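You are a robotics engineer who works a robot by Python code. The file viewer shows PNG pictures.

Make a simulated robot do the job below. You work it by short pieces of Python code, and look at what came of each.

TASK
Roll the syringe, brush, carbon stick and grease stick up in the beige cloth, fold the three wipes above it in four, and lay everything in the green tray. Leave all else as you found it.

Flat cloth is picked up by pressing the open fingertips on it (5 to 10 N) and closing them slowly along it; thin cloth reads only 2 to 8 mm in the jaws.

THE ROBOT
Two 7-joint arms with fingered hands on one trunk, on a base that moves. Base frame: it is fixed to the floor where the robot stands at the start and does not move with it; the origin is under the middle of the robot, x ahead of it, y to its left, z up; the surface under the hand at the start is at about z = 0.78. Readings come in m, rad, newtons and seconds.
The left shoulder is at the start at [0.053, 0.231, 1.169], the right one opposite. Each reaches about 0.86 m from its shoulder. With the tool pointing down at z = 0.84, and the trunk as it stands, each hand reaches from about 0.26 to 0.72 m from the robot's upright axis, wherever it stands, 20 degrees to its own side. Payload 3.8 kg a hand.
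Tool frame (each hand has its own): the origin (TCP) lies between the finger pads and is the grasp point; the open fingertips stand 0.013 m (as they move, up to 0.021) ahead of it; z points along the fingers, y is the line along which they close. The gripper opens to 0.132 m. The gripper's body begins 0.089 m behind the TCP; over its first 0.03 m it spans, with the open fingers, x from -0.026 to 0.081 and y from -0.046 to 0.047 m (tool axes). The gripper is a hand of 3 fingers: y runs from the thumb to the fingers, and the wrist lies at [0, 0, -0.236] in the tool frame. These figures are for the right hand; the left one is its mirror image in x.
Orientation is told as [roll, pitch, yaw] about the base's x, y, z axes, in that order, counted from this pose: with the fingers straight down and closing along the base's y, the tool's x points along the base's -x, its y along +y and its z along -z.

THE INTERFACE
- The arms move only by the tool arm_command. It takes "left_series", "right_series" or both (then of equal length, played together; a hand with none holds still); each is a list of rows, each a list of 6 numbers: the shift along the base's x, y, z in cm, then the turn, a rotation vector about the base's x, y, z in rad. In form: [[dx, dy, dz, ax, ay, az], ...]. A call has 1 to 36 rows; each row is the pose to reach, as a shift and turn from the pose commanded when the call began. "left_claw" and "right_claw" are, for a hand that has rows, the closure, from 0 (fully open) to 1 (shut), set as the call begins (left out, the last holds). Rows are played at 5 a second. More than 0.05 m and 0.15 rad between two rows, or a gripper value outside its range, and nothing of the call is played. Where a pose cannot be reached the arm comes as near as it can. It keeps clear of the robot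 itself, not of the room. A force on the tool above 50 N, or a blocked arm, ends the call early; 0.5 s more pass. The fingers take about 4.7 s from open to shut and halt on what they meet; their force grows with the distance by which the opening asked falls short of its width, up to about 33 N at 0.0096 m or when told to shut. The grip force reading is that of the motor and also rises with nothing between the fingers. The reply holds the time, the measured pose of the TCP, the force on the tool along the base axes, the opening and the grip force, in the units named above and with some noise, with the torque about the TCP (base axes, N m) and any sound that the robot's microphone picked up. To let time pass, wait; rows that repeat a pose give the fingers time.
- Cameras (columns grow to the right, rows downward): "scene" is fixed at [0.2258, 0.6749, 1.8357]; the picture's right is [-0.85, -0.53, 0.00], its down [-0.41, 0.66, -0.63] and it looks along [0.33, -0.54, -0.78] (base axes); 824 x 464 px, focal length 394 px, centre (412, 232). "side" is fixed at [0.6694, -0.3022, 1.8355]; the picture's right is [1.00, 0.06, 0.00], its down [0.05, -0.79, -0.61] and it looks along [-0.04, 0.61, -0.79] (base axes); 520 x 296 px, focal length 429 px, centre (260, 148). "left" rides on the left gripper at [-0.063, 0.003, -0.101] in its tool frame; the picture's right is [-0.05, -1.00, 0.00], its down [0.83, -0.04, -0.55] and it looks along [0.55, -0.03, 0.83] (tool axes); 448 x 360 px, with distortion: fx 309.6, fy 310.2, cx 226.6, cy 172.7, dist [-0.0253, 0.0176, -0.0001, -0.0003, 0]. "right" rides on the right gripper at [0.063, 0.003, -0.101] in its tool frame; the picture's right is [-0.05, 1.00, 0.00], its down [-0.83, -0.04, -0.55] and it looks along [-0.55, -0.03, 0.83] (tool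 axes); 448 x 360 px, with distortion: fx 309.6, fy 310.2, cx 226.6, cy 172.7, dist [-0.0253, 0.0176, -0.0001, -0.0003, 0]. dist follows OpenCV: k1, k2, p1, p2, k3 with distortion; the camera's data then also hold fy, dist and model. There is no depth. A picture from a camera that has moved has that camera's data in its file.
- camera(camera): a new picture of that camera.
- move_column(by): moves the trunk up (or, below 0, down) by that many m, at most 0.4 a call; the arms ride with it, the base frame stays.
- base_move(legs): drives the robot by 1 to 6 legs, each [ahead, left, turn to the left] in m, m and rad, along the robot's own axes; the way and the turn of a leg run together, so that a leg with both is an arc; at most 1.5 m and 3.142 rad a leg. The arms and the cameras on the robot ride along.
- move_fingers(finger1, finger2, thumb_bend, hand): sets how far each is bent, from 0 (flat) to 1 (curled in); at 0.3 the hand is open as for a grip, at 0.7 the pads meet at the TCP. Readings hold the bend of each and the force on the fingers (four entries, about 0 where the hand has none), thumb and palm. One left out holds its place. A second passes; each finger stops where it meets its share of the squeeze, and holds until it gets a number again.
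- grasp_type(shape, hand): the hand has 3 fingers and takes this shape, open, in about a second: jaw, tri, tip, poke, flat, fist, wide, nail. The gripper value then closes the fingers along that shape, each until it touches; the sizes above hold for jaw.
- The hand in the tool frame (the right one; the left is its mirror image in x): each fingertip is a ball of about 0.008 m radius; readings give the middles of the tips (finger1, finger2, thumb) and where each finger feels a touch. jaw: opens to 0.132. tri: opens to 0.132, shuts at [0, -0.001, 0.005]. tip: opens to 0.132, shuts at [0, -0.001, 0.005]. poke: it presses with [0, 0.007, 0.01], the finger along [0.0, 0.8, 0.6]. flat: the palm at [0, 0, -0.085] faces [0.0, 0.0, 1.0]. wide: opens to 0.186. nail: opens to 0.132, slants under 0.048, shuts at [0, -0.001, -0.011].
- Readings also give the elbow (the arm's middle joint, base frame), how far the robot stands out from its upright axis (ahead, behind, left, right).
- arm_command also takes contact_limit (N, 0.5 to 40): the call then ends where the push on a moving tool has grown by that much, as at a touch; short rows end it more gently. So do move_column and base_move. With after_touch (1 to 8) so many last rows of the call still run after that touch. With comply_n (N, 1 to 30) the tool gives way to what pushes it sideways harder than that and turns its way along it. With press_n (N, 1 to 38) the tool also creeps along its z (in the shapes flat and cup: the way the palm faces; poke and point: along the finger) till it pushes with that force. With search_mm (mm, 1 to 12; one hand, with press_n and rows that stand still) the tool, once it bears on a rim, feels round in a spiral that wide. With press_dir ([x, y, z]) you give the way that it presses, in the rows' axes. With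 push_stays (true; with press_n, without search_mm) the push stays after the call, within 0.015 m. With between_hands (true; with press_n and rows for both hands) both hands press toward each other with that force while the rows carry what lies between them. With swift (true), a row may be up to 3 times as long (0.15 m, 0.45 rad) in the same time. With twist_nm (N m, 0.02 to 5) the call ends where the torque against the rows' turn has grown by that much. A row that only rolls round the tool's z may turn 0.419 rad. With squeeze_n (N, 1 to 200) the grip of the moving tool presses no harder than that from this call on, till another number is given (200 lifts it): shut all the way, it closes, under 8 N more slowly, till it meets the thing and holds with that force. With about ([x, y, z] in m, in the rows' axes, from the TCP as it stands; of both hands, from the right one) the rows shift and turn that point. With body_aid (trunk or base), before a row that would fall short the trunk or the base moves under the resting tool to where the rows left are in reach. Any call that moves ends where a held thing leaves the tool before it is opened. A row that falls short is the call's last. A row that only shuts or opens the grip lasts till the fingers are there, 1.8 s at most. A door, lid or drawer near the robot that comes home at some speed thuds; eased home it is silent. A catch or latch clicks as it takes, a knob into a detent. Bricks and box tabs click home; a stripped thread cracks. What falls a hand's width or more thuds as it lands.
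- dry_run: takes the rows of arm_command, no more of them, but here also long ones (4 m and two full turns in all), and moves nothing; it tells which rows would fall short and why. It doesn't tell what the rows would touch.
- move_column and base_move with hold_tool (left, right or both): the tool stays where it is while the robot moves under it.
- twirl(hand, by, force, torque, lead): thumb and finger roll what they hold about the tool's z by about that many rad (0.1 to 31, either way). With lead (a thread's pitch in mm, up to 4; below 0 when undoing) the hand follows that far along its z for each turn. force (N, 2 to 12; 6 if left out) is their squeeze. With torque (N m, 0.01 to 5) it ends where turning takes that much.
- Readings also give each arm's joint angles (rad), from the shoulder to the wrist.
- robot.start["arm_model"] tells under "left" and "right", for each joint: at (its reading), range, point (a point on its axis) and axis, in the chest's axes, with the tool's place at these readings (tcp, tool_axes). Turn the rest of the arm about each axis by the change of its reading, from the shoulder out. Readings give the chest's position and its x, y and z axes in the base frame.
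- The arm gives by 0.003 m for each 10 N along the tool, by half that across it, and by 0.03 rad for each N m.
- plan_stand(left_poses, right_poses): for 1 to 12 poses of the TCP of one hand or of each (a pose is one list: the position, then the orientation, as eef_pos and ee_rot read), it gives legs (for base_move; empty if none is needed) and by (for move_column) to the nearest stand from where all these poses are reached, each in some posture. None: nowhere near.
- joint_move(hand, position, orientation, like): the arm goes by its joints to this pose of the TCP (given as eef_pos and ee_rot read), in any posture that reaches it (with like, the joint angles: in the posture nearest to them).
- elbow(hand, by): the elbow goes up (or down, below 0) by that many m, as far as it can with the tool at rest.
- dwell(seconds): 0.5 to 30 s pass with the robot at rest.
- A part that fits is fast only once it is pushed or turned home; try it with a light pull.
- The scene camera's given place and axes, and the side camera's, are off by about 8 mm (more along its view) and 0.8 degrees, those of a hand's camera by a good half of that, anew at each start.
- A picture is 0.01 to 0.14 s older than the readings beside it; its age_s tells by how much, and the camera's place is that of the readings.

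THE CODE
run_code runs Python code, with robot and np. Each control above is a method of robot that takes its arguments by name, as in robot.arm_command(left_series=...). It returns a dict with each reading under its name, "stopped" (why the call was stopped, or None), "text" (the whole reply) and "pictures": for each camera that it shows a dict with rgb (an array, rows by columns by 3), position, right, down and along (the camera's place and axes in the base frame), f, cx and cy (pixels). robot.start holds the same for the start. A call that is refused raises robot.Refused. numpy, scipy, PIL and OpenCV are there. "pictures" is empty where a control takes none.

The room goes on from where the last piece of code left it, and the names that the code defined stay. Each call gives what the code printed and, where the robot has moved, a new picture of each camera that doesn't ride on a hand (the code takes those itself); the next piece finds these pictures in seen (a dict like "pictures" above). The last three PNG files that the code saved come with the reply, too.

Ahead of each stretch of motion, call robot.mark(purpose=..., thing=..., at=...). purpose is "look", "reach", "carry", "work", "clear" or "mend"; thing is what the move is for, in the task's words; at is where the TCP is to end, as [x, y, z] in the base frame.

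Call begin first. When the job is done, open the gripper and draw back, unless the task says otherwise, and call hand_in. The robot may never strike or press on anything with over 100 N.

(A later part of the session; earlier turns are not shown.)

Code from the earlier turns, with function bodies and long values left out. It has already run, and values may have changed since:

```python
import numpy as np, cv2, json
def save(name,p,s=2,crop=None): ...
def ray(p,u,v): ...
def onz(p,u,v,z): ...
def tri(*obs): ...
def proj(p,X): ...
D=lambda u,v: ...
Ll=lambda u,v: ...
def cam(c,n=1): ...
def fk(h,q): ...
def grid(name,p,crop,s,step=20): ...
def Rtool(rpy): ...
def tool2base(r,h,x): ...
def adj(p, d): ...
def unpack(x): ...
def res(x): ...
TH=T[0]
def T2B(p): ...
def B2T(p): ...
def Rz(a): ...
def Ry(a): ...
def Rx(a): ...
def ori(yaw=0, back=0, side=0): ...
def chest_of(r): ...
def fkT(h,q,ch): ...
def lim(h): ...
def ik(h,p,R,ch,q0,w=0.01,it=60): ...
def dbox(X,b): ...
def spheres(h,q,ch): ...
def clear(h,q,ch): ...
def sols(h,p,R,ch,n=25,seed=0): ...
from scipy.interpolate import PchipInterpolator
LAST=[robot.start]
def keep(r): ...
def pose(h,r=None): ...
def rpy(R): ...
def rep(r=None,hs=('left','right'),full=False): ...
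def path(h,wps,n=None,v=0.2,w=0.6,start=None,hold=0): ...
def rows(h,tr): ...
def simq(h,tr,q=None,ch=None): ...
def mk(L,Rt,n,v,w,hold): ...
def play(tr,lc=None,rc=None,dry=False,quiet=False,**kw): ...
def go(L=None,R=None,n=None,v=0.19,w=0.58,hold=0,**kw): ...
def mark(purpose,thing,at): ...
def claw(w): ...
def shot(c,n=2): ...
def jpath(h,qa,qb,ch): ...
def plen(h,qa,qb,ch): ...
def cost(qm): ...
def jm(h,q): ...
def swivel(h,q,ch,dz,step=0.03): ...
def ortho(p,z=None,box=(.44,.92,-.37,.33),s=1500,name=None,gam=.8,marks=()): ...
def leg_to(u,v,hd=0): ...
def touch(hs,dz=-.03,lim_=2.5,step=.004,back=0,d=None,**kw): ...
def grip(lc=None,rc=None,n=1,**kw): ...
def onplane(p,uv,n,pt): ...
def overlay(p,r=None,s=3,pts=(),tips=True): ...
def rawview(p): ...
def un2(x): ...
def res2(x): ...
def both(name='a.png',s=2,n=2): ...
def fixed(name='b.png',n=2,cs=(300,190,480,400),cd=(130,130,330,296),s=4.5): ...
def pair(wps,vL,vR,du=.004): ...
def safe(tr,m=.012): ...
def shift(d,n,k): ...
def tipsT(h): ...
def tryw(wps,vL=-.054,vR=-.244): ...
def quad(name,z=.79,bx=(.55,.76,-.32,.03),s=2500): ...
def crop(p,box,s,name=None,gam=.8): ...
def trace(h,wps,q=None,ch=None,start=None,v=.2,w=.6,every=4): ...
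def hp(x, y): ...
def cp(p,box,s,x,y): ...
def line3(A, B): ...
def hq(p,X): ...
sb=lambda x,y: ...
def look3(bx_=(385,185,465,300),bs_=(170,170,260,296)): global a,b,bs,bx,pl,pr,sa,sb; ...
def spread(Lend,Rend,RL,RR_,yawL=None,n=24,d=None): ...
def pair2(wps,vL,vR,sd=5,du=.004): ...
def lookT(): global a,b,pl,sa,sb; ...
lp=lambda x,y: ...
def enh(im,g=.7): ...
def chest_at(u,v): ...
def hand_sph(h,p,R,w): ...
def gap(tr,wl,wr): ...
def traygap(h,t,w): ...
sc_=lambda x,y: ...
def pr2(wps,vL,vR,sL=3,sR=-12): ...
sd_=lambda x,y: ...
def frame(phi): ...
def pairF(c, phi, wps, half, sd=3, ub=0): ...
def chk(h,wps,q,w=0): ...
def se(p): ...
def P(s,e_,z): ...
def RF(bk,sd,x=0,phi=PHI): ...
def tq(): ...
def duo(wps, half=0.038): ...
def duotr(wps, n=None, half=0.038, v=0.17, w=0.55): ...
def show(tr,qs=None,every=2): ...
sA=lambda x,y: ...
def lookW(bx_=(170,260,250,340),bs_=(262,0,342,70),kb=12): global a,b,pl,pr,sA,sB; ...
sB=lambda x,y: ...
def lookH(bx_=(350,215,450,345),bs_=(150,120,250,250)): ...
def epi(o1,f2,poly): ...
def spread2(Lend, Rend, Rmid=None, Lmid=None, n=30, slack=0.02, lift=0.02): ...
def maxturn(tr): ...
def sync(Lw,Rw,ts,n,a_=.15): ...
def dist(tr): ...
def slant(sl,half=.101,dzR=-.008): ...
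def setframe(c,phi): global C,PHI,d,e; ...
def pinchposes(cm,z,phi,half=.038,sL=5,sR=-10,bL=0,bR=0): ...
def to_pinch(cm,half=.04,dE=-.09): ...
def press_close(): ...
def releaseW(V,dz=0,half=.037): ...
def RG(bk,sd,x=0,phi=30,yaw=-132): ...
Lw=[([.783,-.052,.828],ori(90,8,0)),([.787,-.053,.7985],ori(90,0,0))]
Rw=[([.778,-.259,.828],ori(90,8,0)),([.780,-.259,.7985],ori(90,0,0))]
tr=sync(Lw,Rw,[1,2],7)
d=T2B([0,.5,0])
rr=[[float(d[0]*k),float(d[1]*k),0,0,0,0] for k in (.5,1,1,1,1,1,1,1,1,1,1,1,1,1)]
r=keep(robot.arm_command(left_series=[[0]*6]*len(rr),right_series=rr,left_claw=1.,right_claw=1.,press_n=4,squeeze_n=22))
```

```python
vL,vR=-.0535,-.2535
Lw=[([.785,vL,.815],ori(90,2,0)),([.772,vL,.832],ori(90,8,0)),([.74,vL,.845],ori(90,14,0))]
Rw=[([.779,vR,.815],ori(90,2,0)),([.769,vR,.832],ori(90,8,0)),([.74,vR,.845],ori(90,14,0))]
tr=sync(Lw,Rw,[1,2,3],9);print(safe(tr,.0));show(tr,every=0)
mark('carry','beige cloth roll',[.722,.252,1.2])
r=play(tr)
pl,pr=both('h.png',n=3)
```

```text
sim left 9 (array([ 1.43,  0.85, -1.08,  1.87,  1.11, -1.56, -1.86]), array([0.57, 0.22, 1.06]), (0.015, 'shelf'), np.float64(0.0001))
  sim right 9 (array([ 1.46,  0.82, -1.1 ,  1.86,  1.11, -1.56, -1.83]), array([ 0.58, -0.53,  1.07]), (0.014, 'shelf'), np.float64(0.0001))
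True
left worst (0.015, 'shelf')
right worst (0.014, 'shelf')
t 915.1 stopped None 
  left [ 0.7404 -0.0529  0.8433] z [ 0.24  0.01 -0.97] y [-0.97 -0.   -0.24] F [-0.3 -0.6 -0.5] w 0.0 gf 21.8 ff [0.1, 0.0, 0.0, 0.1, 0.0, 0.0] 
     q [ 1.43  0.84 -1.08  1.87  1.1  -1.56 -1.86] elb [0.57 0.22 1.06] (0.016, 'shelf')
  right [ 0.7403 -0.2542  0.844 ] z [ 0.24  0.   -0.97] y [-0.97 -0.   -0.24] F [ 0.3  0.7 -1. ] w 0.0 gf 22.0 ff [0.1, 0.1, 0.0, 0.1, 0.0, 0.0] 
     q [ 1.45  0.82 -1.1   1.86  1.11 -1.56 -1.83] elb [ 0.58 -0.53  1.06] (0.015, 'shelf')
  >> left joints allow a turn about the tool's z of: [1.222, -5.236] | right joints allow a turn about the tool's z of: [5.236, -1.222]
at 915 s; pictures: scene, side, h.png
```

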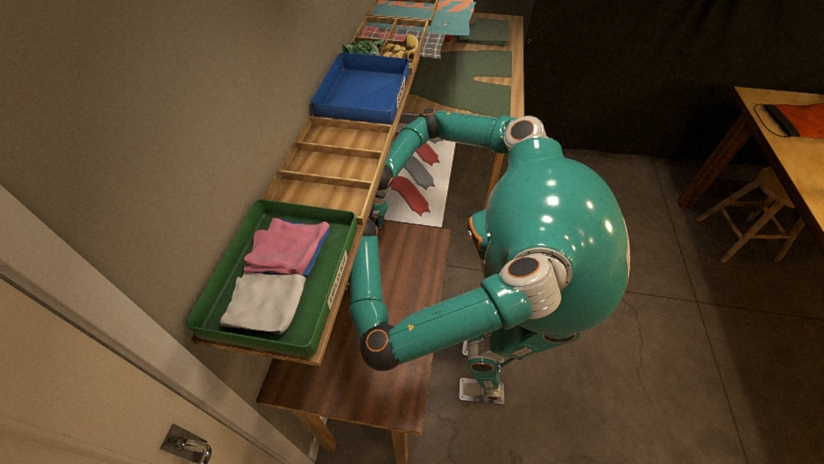

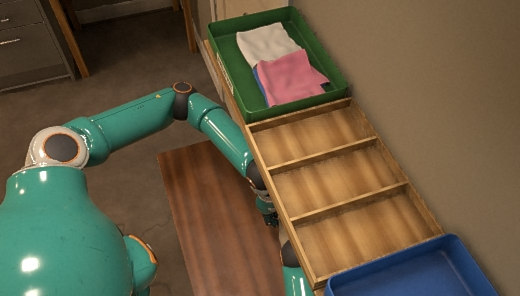

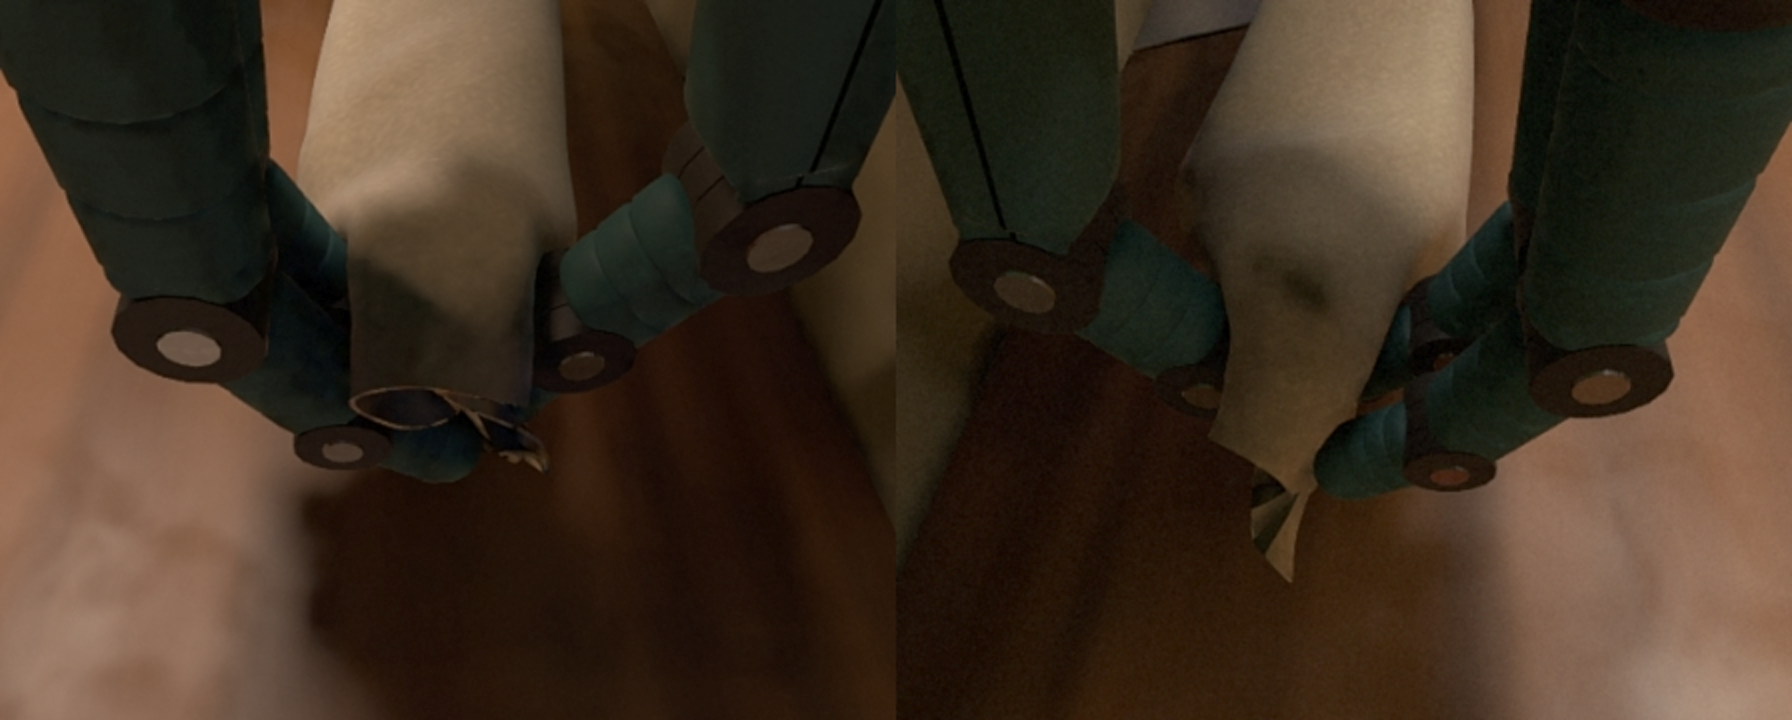

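```python
Lw=[([.68,-.056,.853],ori(90,15,0)),([.595,-.060,.868],ori(90,10,0))]
Rw=[([.68,-.256,.853],ori(90,15,0)),([.595,-.260,.868],ori(90,10,0))]
tr=sync(Lw,Rw,[1,2.2],9);assert safe(tr,.008);show(tr,every=4)
r=play(tr)
lookH((340,160,460,320),(130,130,290,290))
```

```text
sim left 9 (array([ 1.39,  0.88, -1.05,  2.34,  1.2 , -1.75, -1.47]), array([0.56, 0.24, 1.06]), (0.014, 'shelf'), np.float64(0.0002))
  sim right 9 (array([ 1.4 ,  0.88, -1.06,  2.34,  1.21, -1.75, -1.45]), array([ 0.57, -0.56,  1.06]), (0.014, 'shelf'), np.float64(0.0001))
left 0 [ 0.734 -0.053  0.844] [ 1.42  0.85 -1.08  1.9   1.1  -1.57 -1.85] [0.57 0.22 1.06] (0.016, 'shelf') 0.0
left 4 [ 0.664 -0.057  0.856] [ 1.39  0.89 -1.07  2.16  1.1  -1.66 -1.65] [0.56 0.24 1.06] (0.028, 'shelf') 0.0
left 8 [ 0.595 -0.06   0.868] [ 1.39  0.88 -1.05  2.34  1.2  -1.75 -1.47] [0.56 0.24 1.06] (0.063, 'shelf') 0.0002
left worst (0.014, 'shelf')
right 0 [ 0.734 -0.254  0.845] [ 1.45  0.82 -1.1   1.88  1.1  -1.57 -1.82] [ 0.58 -0.54  1.06] (0.015, 'shelf') 0.0
right 4 [ 0.664 -0.257  0.856] [ 1.41  0.87 -1.09  2.15  1.11 -1.66 -1.62] [ 0.57 -0.55  1.06] (0.028, 'shelf') 0.0
right 8 [ 0.595 -0.26   0.868] [ 1.4   0.88 -1.06  2.34  1.21 -1.75 -1.45] [ 0.57 -0.56  1.06] (0.058, 'shelf') 0.0001
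right worst (0.014, 'shelf')
t 917.6 stopped None 
  left [ 0.5953 -0.0603  0.868 ] z [ 0.17 -0.   -0.98] y [-0.98 -0.   -0.17] F [-0.1 -0.3 -0.7] w 0.0 gf 22.2 ff [0.0, 0.1, 0.0, 0.0, 0.0, 0.0] 
     q [ 1.39  0.88 -1.05  2.34  1.2  -1.75 -1.47] elb [0.56 0.24 1.06] (0.063, 'shelf')
  right [ 0.5945 -0.2601  0.868 ] z [ 0.17 -0.   -0.99] y [-0.99  0.01 -0.17] F [ 0.1  0.6 -0.6] w 0.0 gf 22.9 ff [0.0, 0.0, 0.1, 0.1, 0.0, 0.0] 
     q [ 1.4   0.88 -1.06  2.34  1.21 -1.74 -1.45] elb [ 0.57 -0.56  1.06] (0.057, 'shelf')
  >> left joints allow a turn about the tool's z of: [1.571, -4.538] | right joints allow a turn about the tool's z of: [4.538, -1.571]
at 927 s; pictures: scene, side, h.png
```

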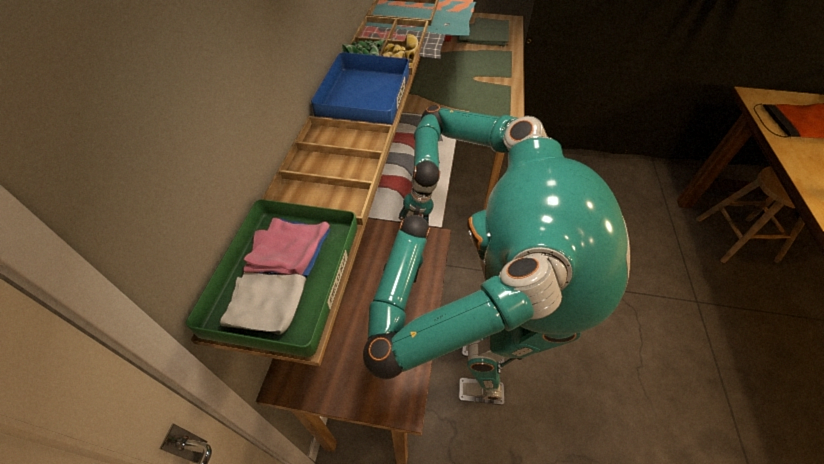

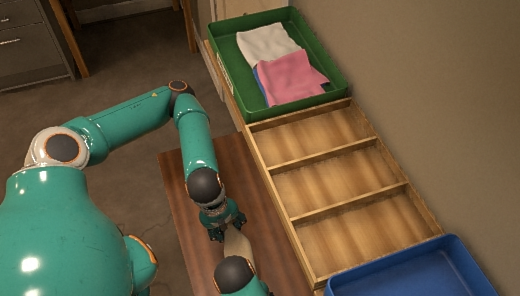

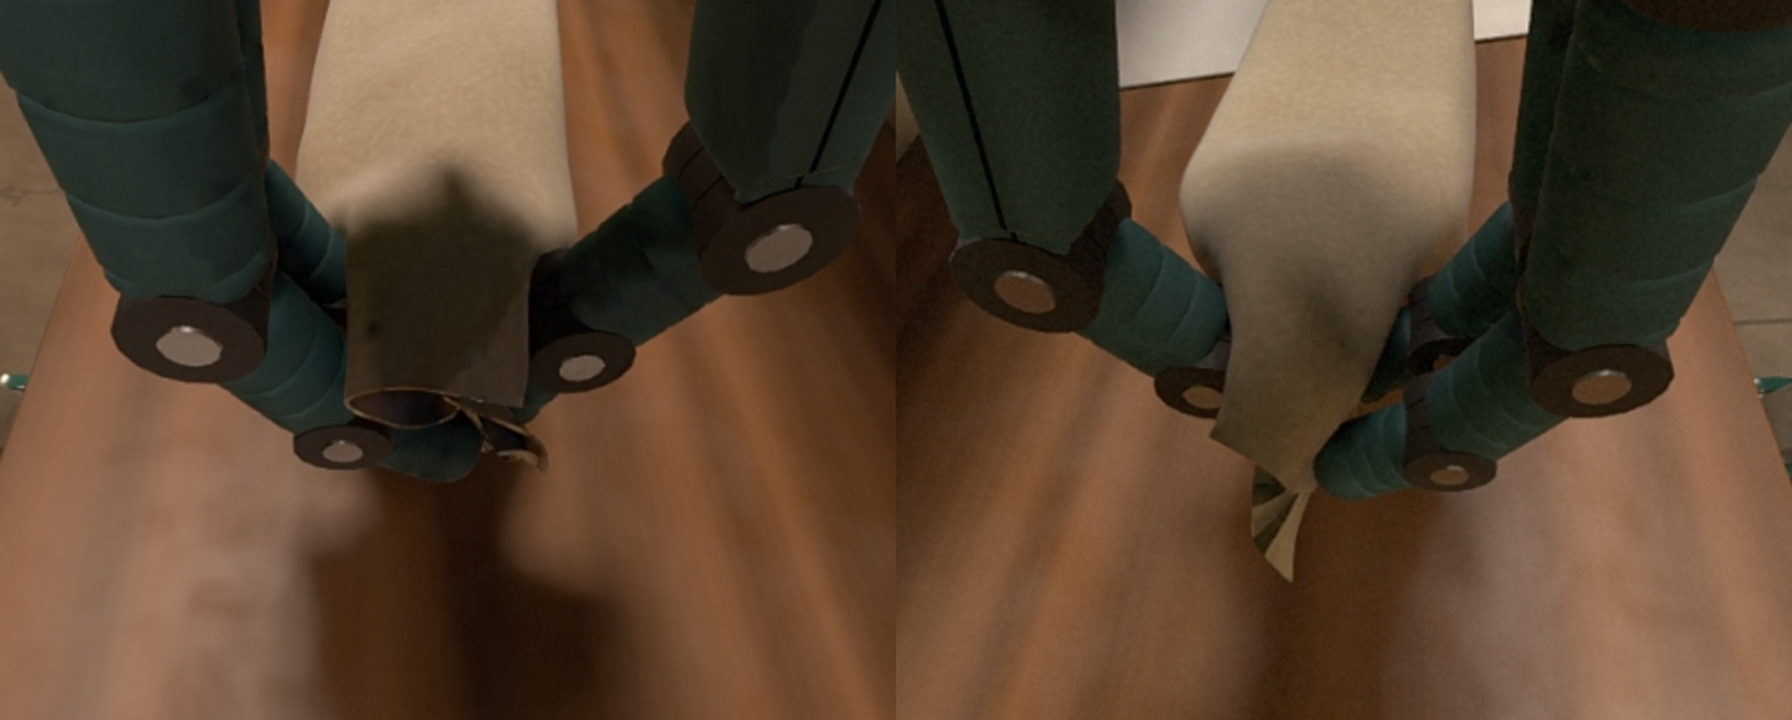

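```python
r=keep(robot.base_move(legs=[leg_to(.216,.1475)]));rep(r)
x,y,hd=r['robot x, y, heading'];print(B2T([x,y,0]),np.degrees(hd-TH))
pl,pr=both('h.png',n=2)
vL,vR=.2475,.0475
Lw,Rw=pr2([(.563,.97,7),(.555,1.1,6),(.562,1.21,7),(.60,1.275,10),(.67,1.285,10),(.715,1.262,8)],vL,vR,0,0)
tr=sync(Lw,Rw,[1,2.2,3.3,4.2,5.1,5.9],27)
print(safe(tr),[traygap(h,tr[h],.01) for h in tr]);qs=show(tr,every=3);play(tr,dry=True)
```

```text
t 941.9 stopped None 
  left [0.58   0.2474 0.8677] z [ 0.17 -0.   -0.98] y [-0.98 -0.01 -0.17] F [-0.4 -0.2 -0.5] w 0.0 gf 22.5 ff [0.1, 0.1, 0.0, 0.0, 0.1, 0.0] 
     q [ 1.39  0.88 -1.05  2.34  1.2  -1.75 -1.47] elb [0.54 0.54 1.06] (0.079, 'shelf')
  right [0.5825 0.0474 0.8679] z [ 0.17  0.   -0.99] y [-0.99 -0.01 -0.17] F [ 0.2  0.5 -0.9] w 0.0 gf 21.6 ff [0.0, 0.0, 0.0, 0.1, 0.1, 0.0] 
     q [ 1.4   0.88 -1.06  2.34  1.21 -1.74 -1.45] elb [ 0.56 -0.25  1.06] (0.065, 'shelf')
[0.2203 0.1393 0.    ] 0.9451875290186863
  sim left 27 (array([ 2.45,  0.87, -1.27,  1.21,  1.95, -1.96, -2.17]), array([0.53, 0.46, 1.35]), (0.067, 'shelf'), np.float64(0.0002))
  sim right 27 (array([ 2.45,  0.89, -1.28,  1.23,  1.96, -1.96, -2.13]), array([ 0.53, -0.17,  1.35]), (0.019, 'shelf'), np.float64(0.0002))
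True [0.037, 0.037]
left 0 [0.579 0.247 0.871] [ 1.4   0.88 -1.05  2.35  1.21 -1.75 -1.47] [0.55 0.54 1.06] (0.079, 'shelf') 0.0
left 3 [0.57  0.247 0.919] [ 1.48  0.89 -0.95  2.37  1.39 -1.82 -1.43] [0.55 0.54 1.09] (0.072, 'shelf') 0.0
left 6 [0.56  0.248 1.   ] [ 1.65  0.9  -0.81  2.33  1.68 -1.9  -1.39] [0.57 0.53 1.14] (0.068, 'shelf') 0.0
left 9 [0.555 0.248 1.084] [ 1.83  0.91 -0.71  2.21  1.91 -1.99 -1.38] [0.57 0.52 1.19] (0.069, 'shelf') 0.0
left 12 [0.557 0.248 1.165] [ 2.09  0.98 -0.78  2.04  2.07 -1.99 -1.47] [0.55 0.52 1.27] (0.088, 'tray') 0.0
left 15 [0.569 0.248 1.236] [ 2.35  1.03 -0.96  1.82  2.15 -1.99 -1.64] [0.51 0.51 1.33] (0.123, 'tray') 0.0
left 18 [0.611 0.248 1.278] [ 2.5   1.01 -1.14  1.6   2.11 -1.99 -1.85] [0.5  0.5  1.36] (0.138, 'tray') 0.0
left 21 [0.672 0.248 1.285] [ 2.51  0.93 -1.23  1.35  2.01 -1.99 -2.06] [0.51 0.47 1.36] (0.129, 'tray') 0.0
left 24 [0.709 0.248 1.268] [ 2.46  0.88 -1.27  1.23  1.96 -1.97 -2.16] [0.52 0.46 1.35] (0.112, 'tray') 0.0002
left worst (0.067, 'shelf')
right 0 [0.582 0.047 0.871] [ 1.41  0.88 -1.06  2.35  1.22 -1.75 -1.45] [ 0.56 -0.25  1.06] (0.063, 'shelf') 0.0
right 3 [0.571 0.047 0.919] [ 1.49  0.89 -0.96  2.37  1.4  -1.81 -1.39] [ 0.57 -0.24  1.09] (0.042, 'shelf') 0.0
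right 6 [0.56  0.048 1.   ] [ 1.66  0.9  -0.82  2.34  1.69 -1.9  -1.34] [ 0.58 -0.23  1.14] (0.021, 'shelf') 0.0
right 9 [0.555 0.048 1.084] [ 1.83  0.9  -0.71  2.22  1.92 -1.99 -1.33] [ 0.58 -0.22  1.19] (0.02, 'shelf') 0.0
right 12 [0.557 0.048 1.165] [ 2.09  0.98 -0.78  2.04  2.08 -1.99 -1.42] [ 0.56 -0.22  1.27] (0.07, 'shelf') 0.0
right 15 [0.569 0.048 1.236] [ 2.35  1.03 -0.96  1.83  2.16 -1.99 -1.59] [ 0.53 -0.22  1.33] (0.123, 'tray') 0.0
right 18 [0.611 0.048 1.278] [ 2.51  1.02 -1.15  1.61  2.12 -1.99 -1.81] [ 0.51 -0.2   1.36] (0.138, 'tray') 0.0
right 21 [0.672 0.048 1.285] [ 2.51  0.94 -1.24  1.37  2.02 -1.99 -2.02] [ 0.52 -0.18  1.36] (0.129, 'tray') 0.0
right 24 [0.709 0.048 1.268] [ 2.46  0.89 -1.27  1.25  1.97 -1.97 -2.12] [ 0.53 -0.17  1.35] (0.112, 'tray') 0.0002
right worst (0.019, 'shelf')
left 27 rows; sim (array([ 2.45,  0.87, -1.27,  1.21,  1.95, -1.96, -2.17]), array([0.53, 0.46, 1.35]), (0.067, 'shelf'), np.float64(0.0002))
right 27 rows; sim (array([ 2.45,  0.89, -1.28,  1.23,  1.96, -1.96, -2.13]), array([ 0.53, -0.17,  1.35]), (0.019, 'shelf'), np.float64(0.0002))
every row is in reach
left fingertips at the last pose, as now bent (base frame): [[0.554, 0.516, 1.257], [0.562, 0.494, 1.256], [0.573, 0.511, 1.259]]
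right fingertips at the last pose, as now bent (base frame): [[0.64, 0.31, 1.255], [0.628, 0.331, 1.256], [0.646, 0.326, 1.259]]
at 942 s; pictures: scene, side, h.png
```

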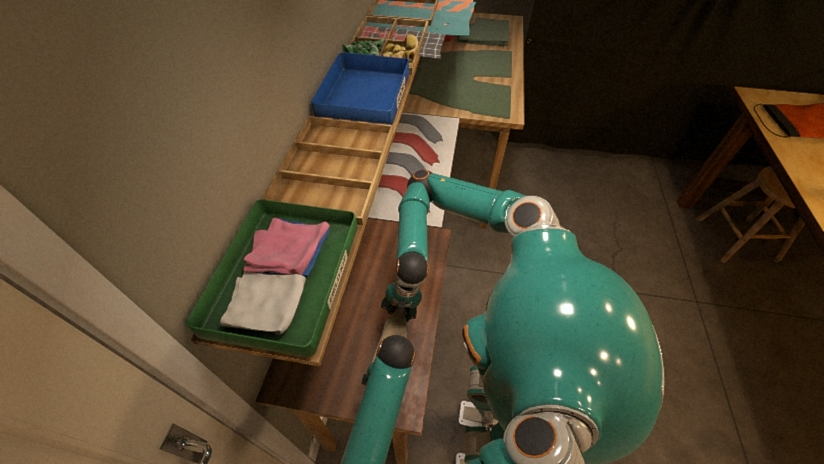

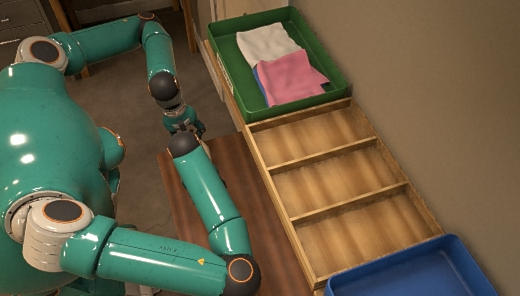

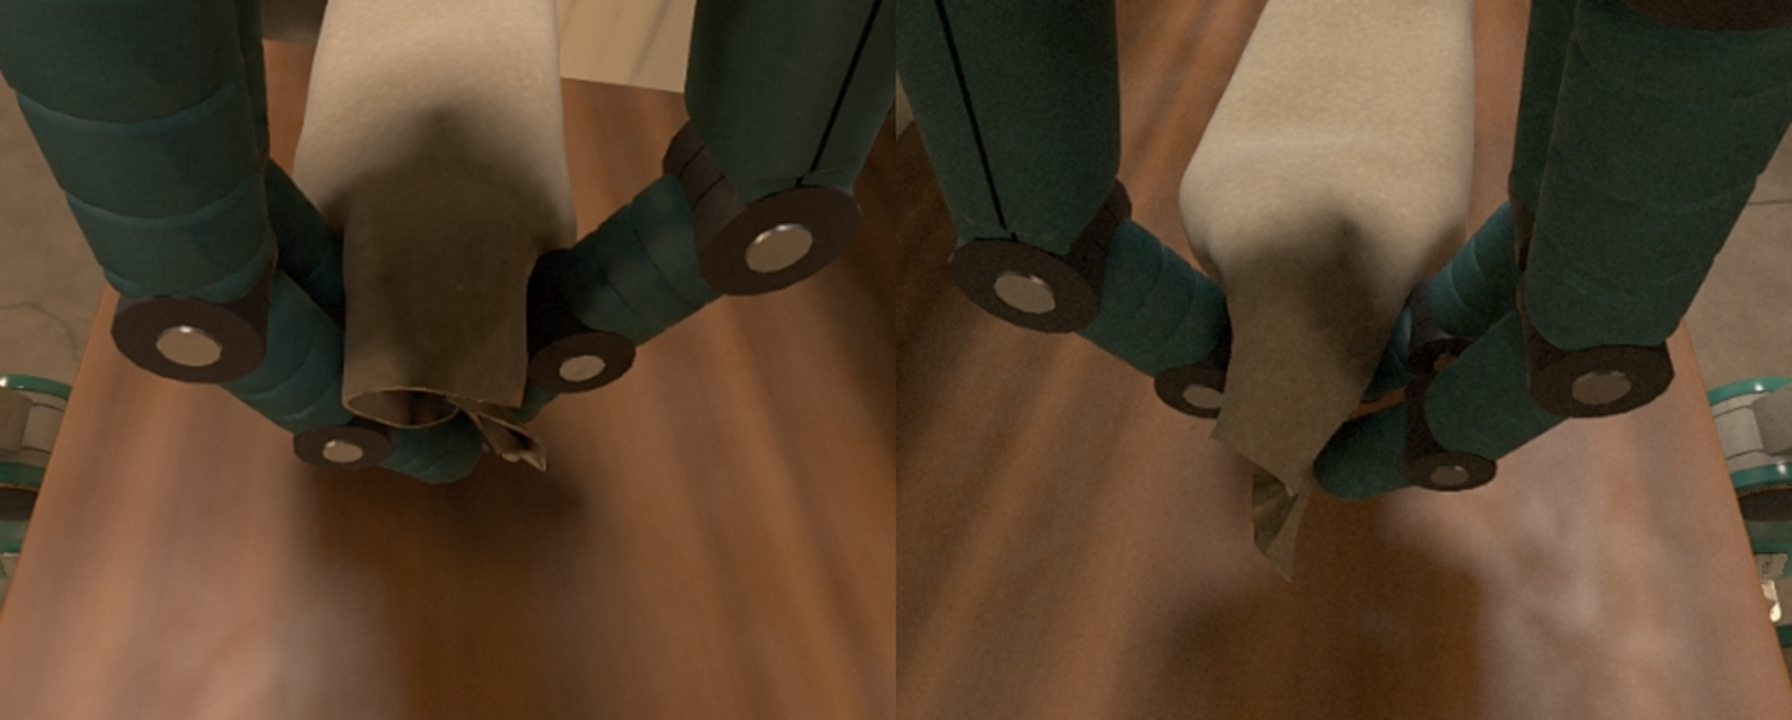

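```python
Lw,Rw=pr2([(.558,.96,7),(.547,1.08,7),(.556,1.20,8),(.60,1.275,11),(.67,1.287,11),(.718,1.262,8)],vL,vR,0,0)
tr=sync(Lw,Rw,[1,2.2,3.4,4.4,5.3,6.1],28)
assert safe(tr,.02);print([traygap(h,tr[h],.01) for h in tr]);play(tr,dry=True)
mark('carry','beige cloth roll',[.72,vL,1.2])
r=play(tr)
pl,pr=both('h.png',n=3)
```

```text
sim left 28 (array([ 2.45,  0.86, -1.27,  1.2 ,  1.94, -1.97, -2.18]), array([0.53, 0.45, 1.35]), (0.074, 'shelf'), np.float64(0.0001))
  sim right 28 (array([ 2.45,  0.88, -1.27,  1.22,  1.95, -1.97, -2.14]), array([ 0.53, -0.16,  1.35]), (0.018, 'shelf'), np.float64(0.0001))
Traceback (most recent call last):
  File "code348", line 3, in <module>
    assert safe(tr,.02);print([traygap(h,tr[h],.01) for h in tr]);play(tr,dry=True)
           ~~~~^^^^^^^^
AssertionError
at 942 s; pictures: none, as the robot has not moved
```

```python
ch=chest_of(LAST[0])
for u,bk,s in [(.547,7,0),(.555,6,0),(.555,0,0),(.555,6,6),(.555,6,-6),(.54,0,0),(.565,12,0),(.555,0,6)]:
    out=[]
    for z in (.96,1.02,1.08,1.14):
        S=[q for q in sols('right',[u,vR,z],ori(90,bk,s),ch,n=16) if q[1]>0.3]
        q=swivel('right',S[0],ch,-.3) if S else None
        out.append((clear('right',q,ch)[0],fkT('right',q,ch)[2][3].round(2).tolist()) if S else None)
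    print(u,bk,s,out)
```

```text
0.547 7 0 [(0.038, [0.58, -0.22, 1.08]), (0.015, [0.58, -0.22, 1.14]), (0.018, [0.58, -0.22, 1.19]), (0.05, [0.57, -0.22, 1.25])]
0.555 6 0 [(0.04, [0.58, -0.23, 1.08]), (0.016, [0.58, -0.22, 1.14]), (0.019, [0.58, -0.22, 1.19]), (0.049, [0.57, -0.22, 1.25])]
0.555 0 0 [(0.039, [0.57, -0.23, 1.07]), (0.017, [0.58, -0.22, 1.13]), (0.018, [0.58, -0.22, 1.19]), (0.047, [0.57, -0.22, 1.24])]
0.555 6 6 [(0.018, [0.59, -0.21, 1.11]), (0.011, [0.59, -0.21, 1.16]), (0.024, [0.58, -0.21, 1.22]), (0.069, [0.56, -0.21, 1.27])]
0.555 6 -6 [(0.06, [0.56, -0.24, 1.05]), (0.029, [0.58, -0.23, 1.11]), (0.021, [0.58, -0.23, 1.16]), (0.034, [0.57, -0.23, 1.22])]
0.54 0 0 [(0.042, [0.57, -0.22, 1.07]), (0.016, [0.58, -0.22, 1.13]), (0.017, [0.58, -0.22, 1.19]), (0.045, [0.57, -0.22, 1.24])]
0.565 12 0 [(0.037, [0.58, -0.23, 1.09]), (0.016, [0.58, -0.22, 1.14]), (0.02, [0.58, -0.22, 1.19]), (0.052, [0.57, -0.22, 1.25])]
0.555 0 6 [(0.022, [0.59, -0.21, 1.1]), (0.011, [0.59, -0.21, 1.16]), (0.022, [0.58, -0.21, 1.21]), (0.066, [0.57, -0.21, 1.27])]
at 942 s; pictures: none, as the robot has not moved
```

```python
Lw,Rw=pr2([(.562,.96,7),(.555,1.08,6),(.561,1.20,7),(.60,1.275,11),(.67,1.287,11),(.718,1.262,8)],vL,vR,0,0)
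tr=sync(Lw,Rw,[1,2.2,3.4,4.4,5.3,6.1],28)
assert safe(tr,.012);print([traygap(h,tr[h],.01) for h in tr])
mark('carry','beige cloth roll',[.72,vL,1.2])
r=play(tr)
pl,pr=both('h.png',n=3)
```

```text
sim left 28 (array([ 2.45,  0.86, -1.27,  1.2 ,  1.94, -1.97, -2.18]), array([0.53, 0.45, 1.35]), (0.068, 'shelf'), np.float64(0.0001))
  sim right 28 (array([ 2.45,  0.88, -1.27,  1.22,  1.95, -1.97, -2.14]), array([ 0.53, -0.16,  1.35]), (0.019, 'shelf'), np.float64(0.0001))
[0.039, 0.039]
t 947.8 stopped None 
  left [0.7183 0.2462 1.2621] z [ 0.14  0.   -0.99] y [-0.99  0.   -0.14] F [-0.9  0.3 -0.1] w 0.0 gf 22.1 ff [0.0, 0.1, 0.0, 0.0, 0.1, 0.0] 
     q [ 2.52  0.88 -1.41  1.2   2.02 -1.9  -2.22] elb [0.51 0.45 1.36] (0.106, 'tray')
  right [0.7176 0.047  1.2614] z [ 0.14 -0.   -0.99] y [-0.99  0.   -0.14] F [ 0.  -0.2 -0.7] w 0.0 gf 22.2 ff [0.0, 0.0, 0.0, 0.0, 0.0, 0.0] 
     q [ 2.52  0.9  -1.42  1.23  2.03 -1.9  -2.17] elb [ 0.52 -0.17  1.36] (0.105, 'tray')
  >> left joints allow a turn about the tool's z of: [0.698, -5.411] | right joints allow a turn about the tool's z of: [5.411, -0.873]
at 951 s; pictures: scene, side, h.png
```

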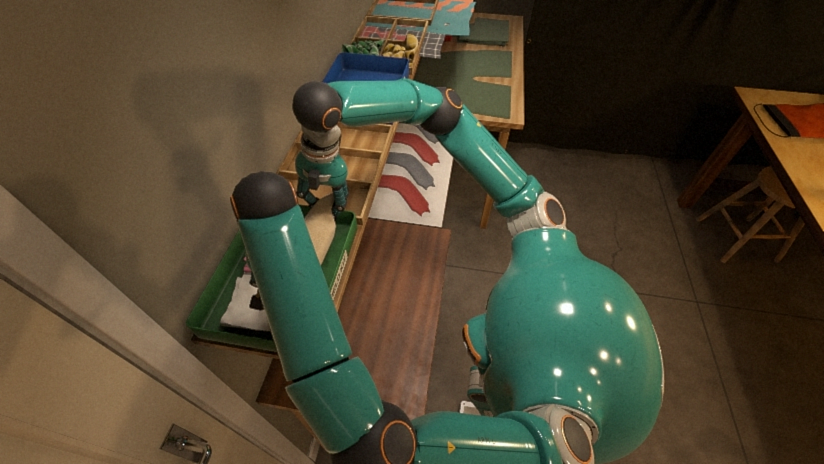

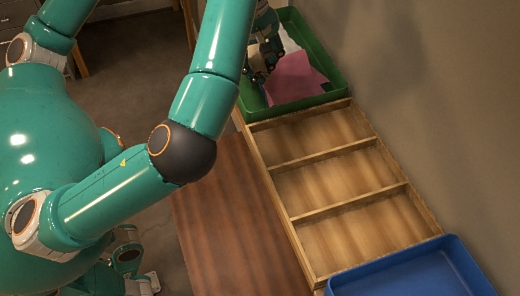

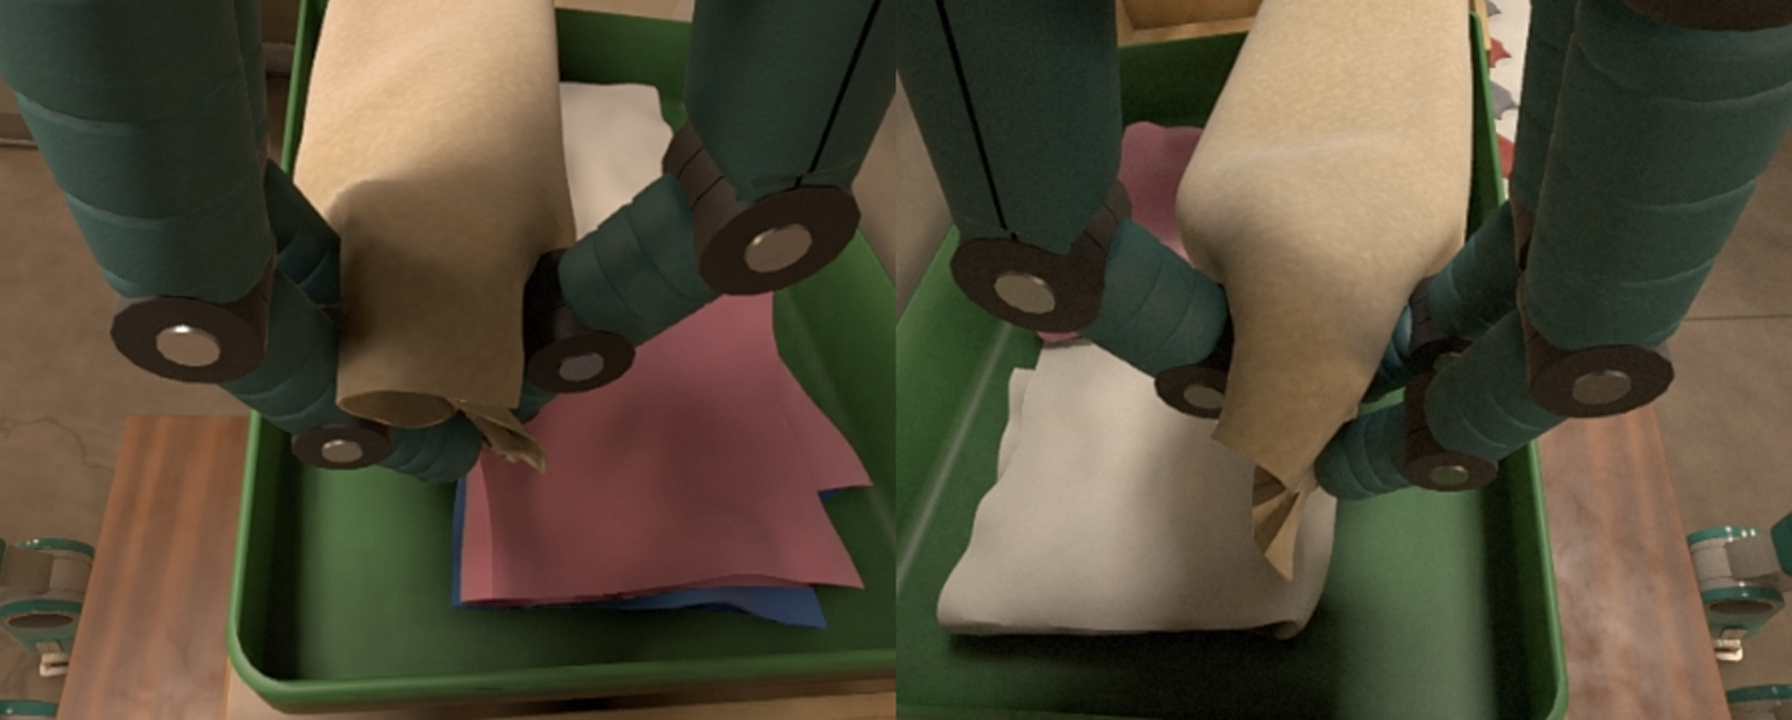

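```python
for nm,x,z in [('rimN',(243,600),1.218),('rimN',(258,440),1.218),('rimR',(500,676),1.218),('rimR',(320,680),1.218),('rimN L',(1532,500),1.218),('rimN L',(1553,650),1.218),('rimN L',(1557,700),1.218),('floorN',(302,560),1.165),('floorN L',(1485,650),1.165),('tipL',(1290,580),1.252),('tipR',(545,468),1.256),('edgeR',(400,425),1.27),('pinkN',(462,600),1.19),('blueN',(452,600),1.175),('whiteN',(1305,630),1.175),('whiteN',(1335,520),1.175),('rollN',(295,160),1.265),('rollF',(575,230),1.265),('rollN',(1470,180),1.265),('rollF',(1178,200),1.265)]:
    print(nm,onz(*hp(*x),z).round(3))
for bk in (3,6):
  for u in (.716,.72,.724):
    print(bk,u,[[traygap('left',[(np.array([u,.25,z]),ori(90,bk,0))],w) for w in (0,.01)] for z in (1.19,1.197,1.204,1.21)])
```

```text
rimN [0.674 0.016 1.218]
rimN [0.673 0.055 1.218]
rimR [ 0.729 -0.001  1.218]
rimR [ 0.691 -0.     1.218]
rimN L [0.676 0.251 1.218]
rimN L [0.675 0.285 1.218]
rimN L [0.675 0.295 1.218]
floorN [0.683 0.041 1.165]
floorN L [0.686 0.276 1.165]
tipL [0.726 0.28  1.252]
tipR [0.733 0.03  1.256]
edgeR [0.704 0.031 1.27 ]
pinkN [0.727 0.022 1.19 ]
blueN [0.727 0.025 1.175]
whiteN [0.739 0.274 1.175]
whiteN [0.732 0.24  1.175]
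rollN [0.682 0.104 1.265]
rollF [0.747 0.086 1.265]
rollN [0.689 0.189 1.265]
rollF [0.763 0.188 1.265]
3 0.716 [[-0.007, -0.011], [-0.003, -0.005], [0.002, -0.002], [0.005, 0.002]]
3 0.72 [[-0.003, -0.007], [-0.001, -0.003], [0.005, 0.002], [0.008, 0.005]]
3 0.724 [[-0.002, -0.003], [0.002, -0.001], [0.007, 0.005], [0.012, 0.008]]
6 0.716 [[-0.009, -0.011], [-0.006, -0.007], [0.0, -0.004], [0.003, 0.0]]
6 0.72 [[-0.005, -0.008], [-0.003, -0.006], [0.002, 0.0], [0.006, 0.003]]
6 0.724 [[-0.004, -0.005], [0.0, -0.003], [0.005, 0.002], [0.009, 0.006]]
at 951 s; pictures: none, as the robot has not moved
```

```python
Lw=[([.722,.246,1.232],ori(90,5,0)),([.724,.246,1.202],ori(90,3,0))]
Rw=[([.722,.046,1.233],ori(90,5,0)),([.724,.046,1.204],ori(90,3,0))]
tr=sync(Lw,Rw,[1,2],9);print(safe(tr),[traygap(h,tr[h],0) for h in tr]);play(tr,dry=True)
r=play(tr,contact_limit=6)
pl,pr=both('h.png',n=3)
```

```text
sim left 9 (array([ 2.42,  0.89, -1.43,  1.28,  2.05, -1.84, -2.19]), array([0.53, 0.46, 1.34]), (0.047, 'tray'), np.float64(0.0001))
  sim right 9 (array([ 2.42,  0.91, -1.44,  1.29,  2.06, -1.84, -2.16]), array([ 0.54, -0.18,  1.34]), (0.049, 'tray'), np.float64(0.0001))
True [0.006, 0.007]
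left 9 rows; sim (array([ 2.42,  0.89, -1.43,  1.28,  2.05, -1.84, -2.19]), array([0.53, 0.46, 1.34]), (0.047, 'tray'), np.float64(0.0001))
right 9 rows; sim (array([ 2.42,  0.91, -1.44,  1.29,  2.06, -1.84, -2.16]), array([ 0.54, -0.18,  1.34]), (0.049, 'tray'), np.float64(0.0001))
every row is in reach
left fingertips at the last pose, as now bent (base frame): [[0.561, 0.519, 1.197], [0.57, 0.497, 1.197], [0.581, 0.515, 1.198]]
right fingertips at the last pose, as now bent (base frame): [[0.648, 0.312, 1.198], [0.637, 0.333, 1.199], [0.656, 0.329, 1.201]]
t 954.3 stopped None 
  left [0.7233 0.246  1.2019] z [ 0.05 -0.   -1.  ] y [-1.   -0.   -0.05] F [-0.9  0.1 -0.1] w 0.0 gf 21.7 ff [0.0, 0.0, 0.0, 0.0, 0.1, 0.0] 
     q [ 2.4   0.89 -1.4   1.28  2.04 -1.85 -2.17] elb [0.53 0.46 1.33] (0.047, 'tray')
  right [0.7242 0.0457 1.2043] z [ 0.05 -0.   -1.  ] y [-1.    0.   -0.05] F [ 0.   0.  -0.4] w 0.0 gf 22.3 ff [0.0, 0.0, 0.0, 0.1, 0.0, 0.0] 
     q [ 2.42  0.9  -1.44  1.29  2.05 -1.84 -2.15] elb [ 0.54 -0.18  1.34] (0.049, 'tray')
  >> left joints allow a turn about the tool's z of: [0.873, -5.585] | right joints allow a turn about the tool's z of: [5.585, -0.873]
at 956 s; pictures: scene, side, h.png
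```

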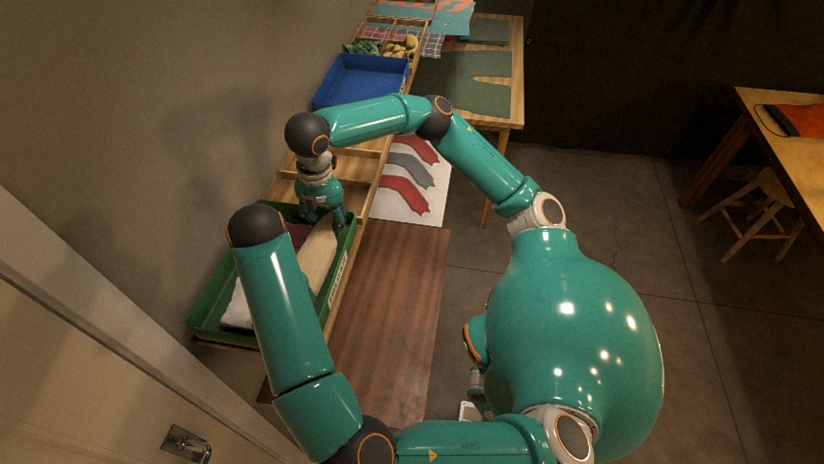

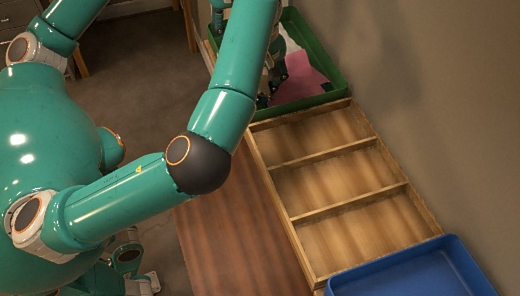

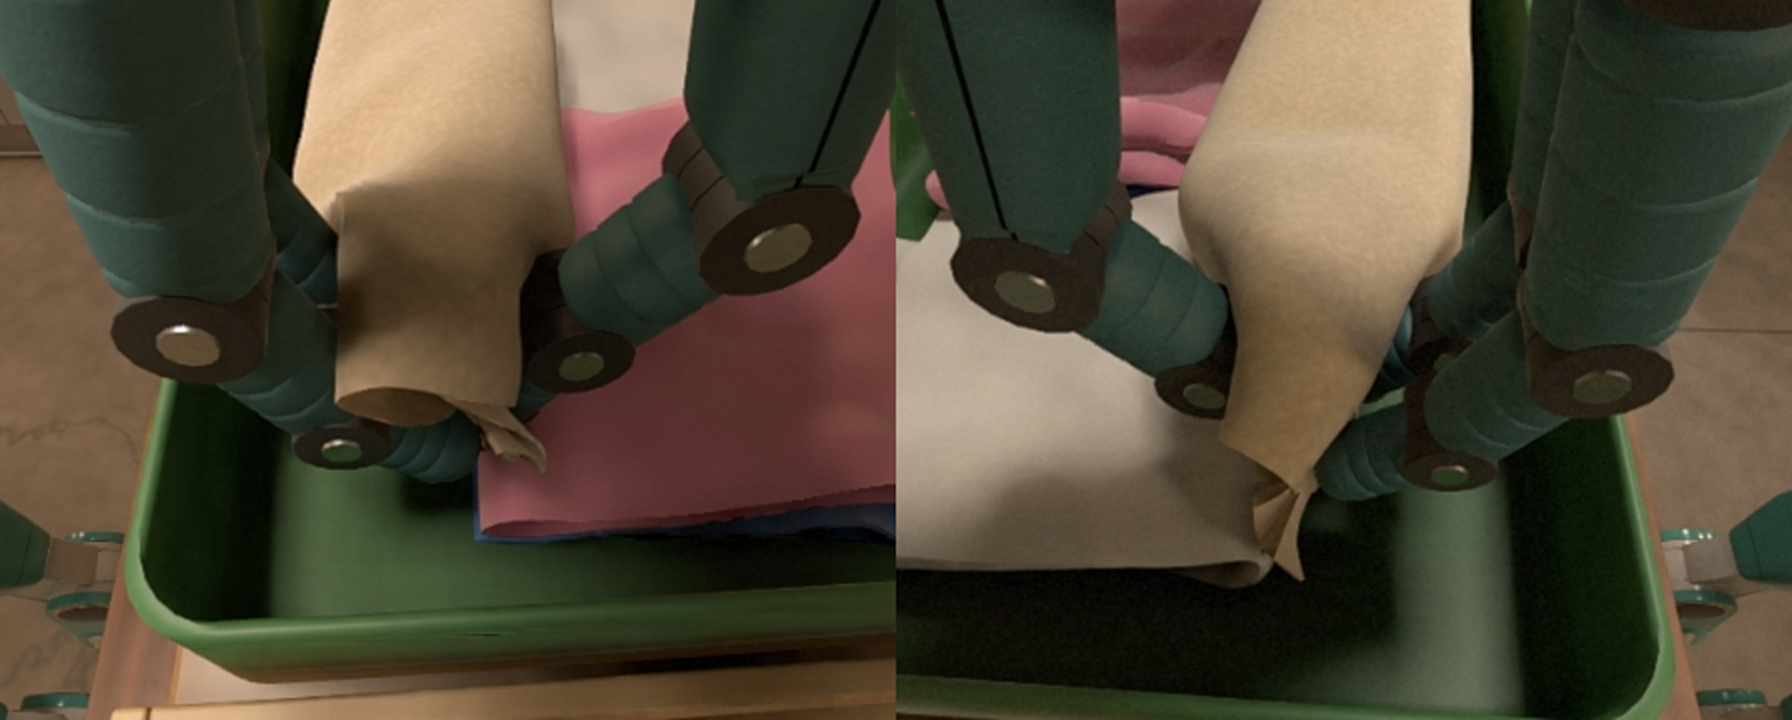

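```python
ts=np.arange(1,17)*.2
T=[0,.6,1.2,1.8,2.3,2.8,3.2]
U=[.724,.726,.728,.729,.729,.727,.724];Z=[1.203,1.208,1.214,1.221,1.229,1.243,1.255];O=[0,0,.003,.009,.017,.032,.042]
f=lambda Y:PchipInterpolator(T,Y)(ts)
tr={'left':[(np.array([u,.246+o,z]),ori(90,3,0)) for u,z,o in zip(f(U),f(Z),f(O))],'right':[(np.array([u,.046-o,z+.001]),ori(90,3,0)) for u,z,o in zip(f(U),f(Z),f(O))]}
for i,t in enumerate(ts):
    w=min(.062,.028*(t+.25));print(round(t,1),round(w,3),tr['right'][i][0].round(3),[traygap(h,[tr[h][i]],w) for h in tr])
print(safe(tr));play(tr,dry=True)
```

```text
0.2 0.013 [0.725 0.046 1.206] [0.005, 0.006]
0.4 0.018 [0.725 0.046 1.207] [0.004, 0.005]
0.6 0.024 [0.726 0.046 1.209] [0.004, 0.004]
0.8 0.029 [0.727 0.046 1.211] [0.003, 0.004]
1.0 0.035 [0.727 0.044 1.213] [0.004, 0.005]
1.2 0.041 [0.728 0.043 1.215] [0.003, 0.004]
1.4 0.046 [0.728 0.041 1.217] [0.002, 0.003]
1.6 0.052 [0.729 0.039 1.219] [0.002, 0.002]
1.8 0.057 [0.729 0.037 1.222] [0.002, 0.002]
2.0 0.062 [0.729 0.034 1.225] [0.001, 0.002]
2.2 0.062 [0.729 0.031 1.228] [0.004, 0.004]
2.4 0.062 [0.729 0.027 1.232] [0.006, 0.003]
2.6 0.062 [0.728 0.02  1.238] [0.009, 0.004]
2.8 0.062 [0.727 0.014 1.244] [0.011, 0.01]
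3.0 0.062 [0.726 0.009 1.25 ] [0.015, 0.016]
3.2 0.062 [0.724 0.004 1.256] [0.021, 0.023]
  sim left 16 (array([ 2.46,  0.92, -1.4 ,  1.14,  2.03, -1.98, -2.31]), array([0.52, 0.47, 1.35]), (0.051, 'tray'), np.float64(0.0001))
  sim right 16 (array([ 2.48,  0.94, -1.43,  1.16,  2.05, -1.97, -2.28]), array([ 0.52, -0.18,  1.35]), (0.052, 'tray'), np.float64(0.0001))
True
left 16 rows; sim (array([ 2.46,  0.92, -1.4 ,  1.14,  2.03, -1.98, -2.31]), array([0.52, 0.47, 1.35]), (0.049, 'tray'), np.float64(0.0001))
right 16 rows; sim (array([ 2.48,  0.94, -1.43,  1.16,  2.05, -1.97, -2.28]), array([ 0.52, -0.18,  1.35]), (0.05, 'tray'), np.float64(0.0001))
every row is in reach
left fingertips at the last pose, as now bent (base frame): [[0.546, 0.558, 1.25], [0.554, 0.536, 1.25], [0.565, 0.554, 1.251]]
right fingertips at the last pose, as now bent (base frame): [[0.664, 0.274, 1.25], [0.653, 0.295, 1.251], [0.671, 0.29, 1.253]]
at 956 s; pictures: scene, side
```

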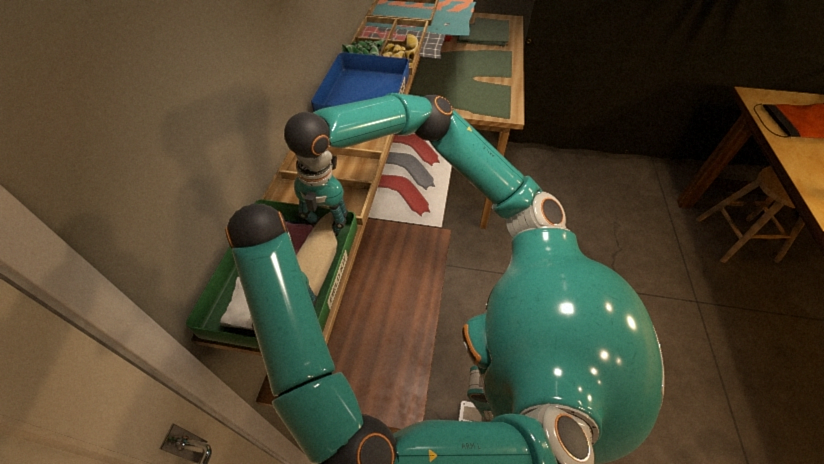

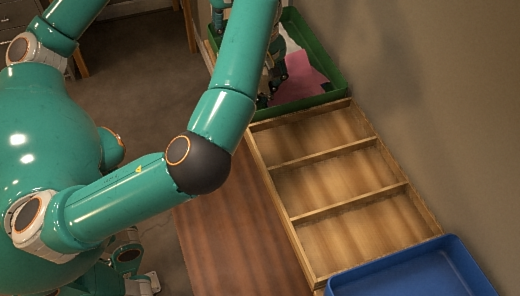

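```python
U=[.724,.726,.7285,.730,.730,.728,.724];Z=[1.203,1.208,1.215,1.223,1.231,1.244,1.256];O=[0,0,.004,.010,.018,.032,.042]
tr={'left':[(np.array([u,.246+o,z]),ori(90,bk,0)) for u,z,o,bk in zip(f(U),f(Z),f(O),f([3,3,3,3,3,4,6]))],'right':[(np.array([u,.046-o,z+.001]),ori(90,bk,0)) for u,z,o,bk in zip(f(U),f(Z),f(O),f([3,3,3,3,3,4,6]))]}
print(min(min(traygap(h,[tr[h][i]],min(.06,.028*(t+.25))) for h in tr) for i,t in enumerate(ts)))
mark('clear','beige cloth roll',[.724,.288,1.256])
r=play(tr,lc=claw(.06),rc=claw(.06))
pl,pr=both('h.png',n=3)
```

```text
0.003
t 959.9 stopped None 
  left [0.7241 0.2886 1.2562] z [ 0.1 -0.  -1. ] y [-1.   0.  -0.1] F [-0.4  0.3  0.2] w 0.0603 gf 0.0 ff [0.0, 0.0, 0.0, 0.1, 0.1, 0.0] 
     q [ 2.51  0.95 -1.48  1.19  2.06 -1.91 -2.31] elb [0.51 0.48 1.36] (0.1, 'tray')
  right [0.7237 0.004  1.2572] z [ 0.1 -0.  -1. ] y [-1.  -0.  -0.1] F [ 0.2 -0.3 -0.1] w 0.0609 gf 0.0 ff [0.0, 0.0, 0.0, 0.0, 0.0, 0.0] 
     q [ 2.52  0.97 -1.48  1.22  2.07 -1.91 -2.28] elb [ 0.52 -0.19  1.36] (0.102, 'tray')
  >> left joints allow a turn about the tool's z of: [0.698, -5.585] | right joints allow a turn about the tool's z of: [5.585, -0.698]
at 960 s; pictures: scene, side, h.png
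```

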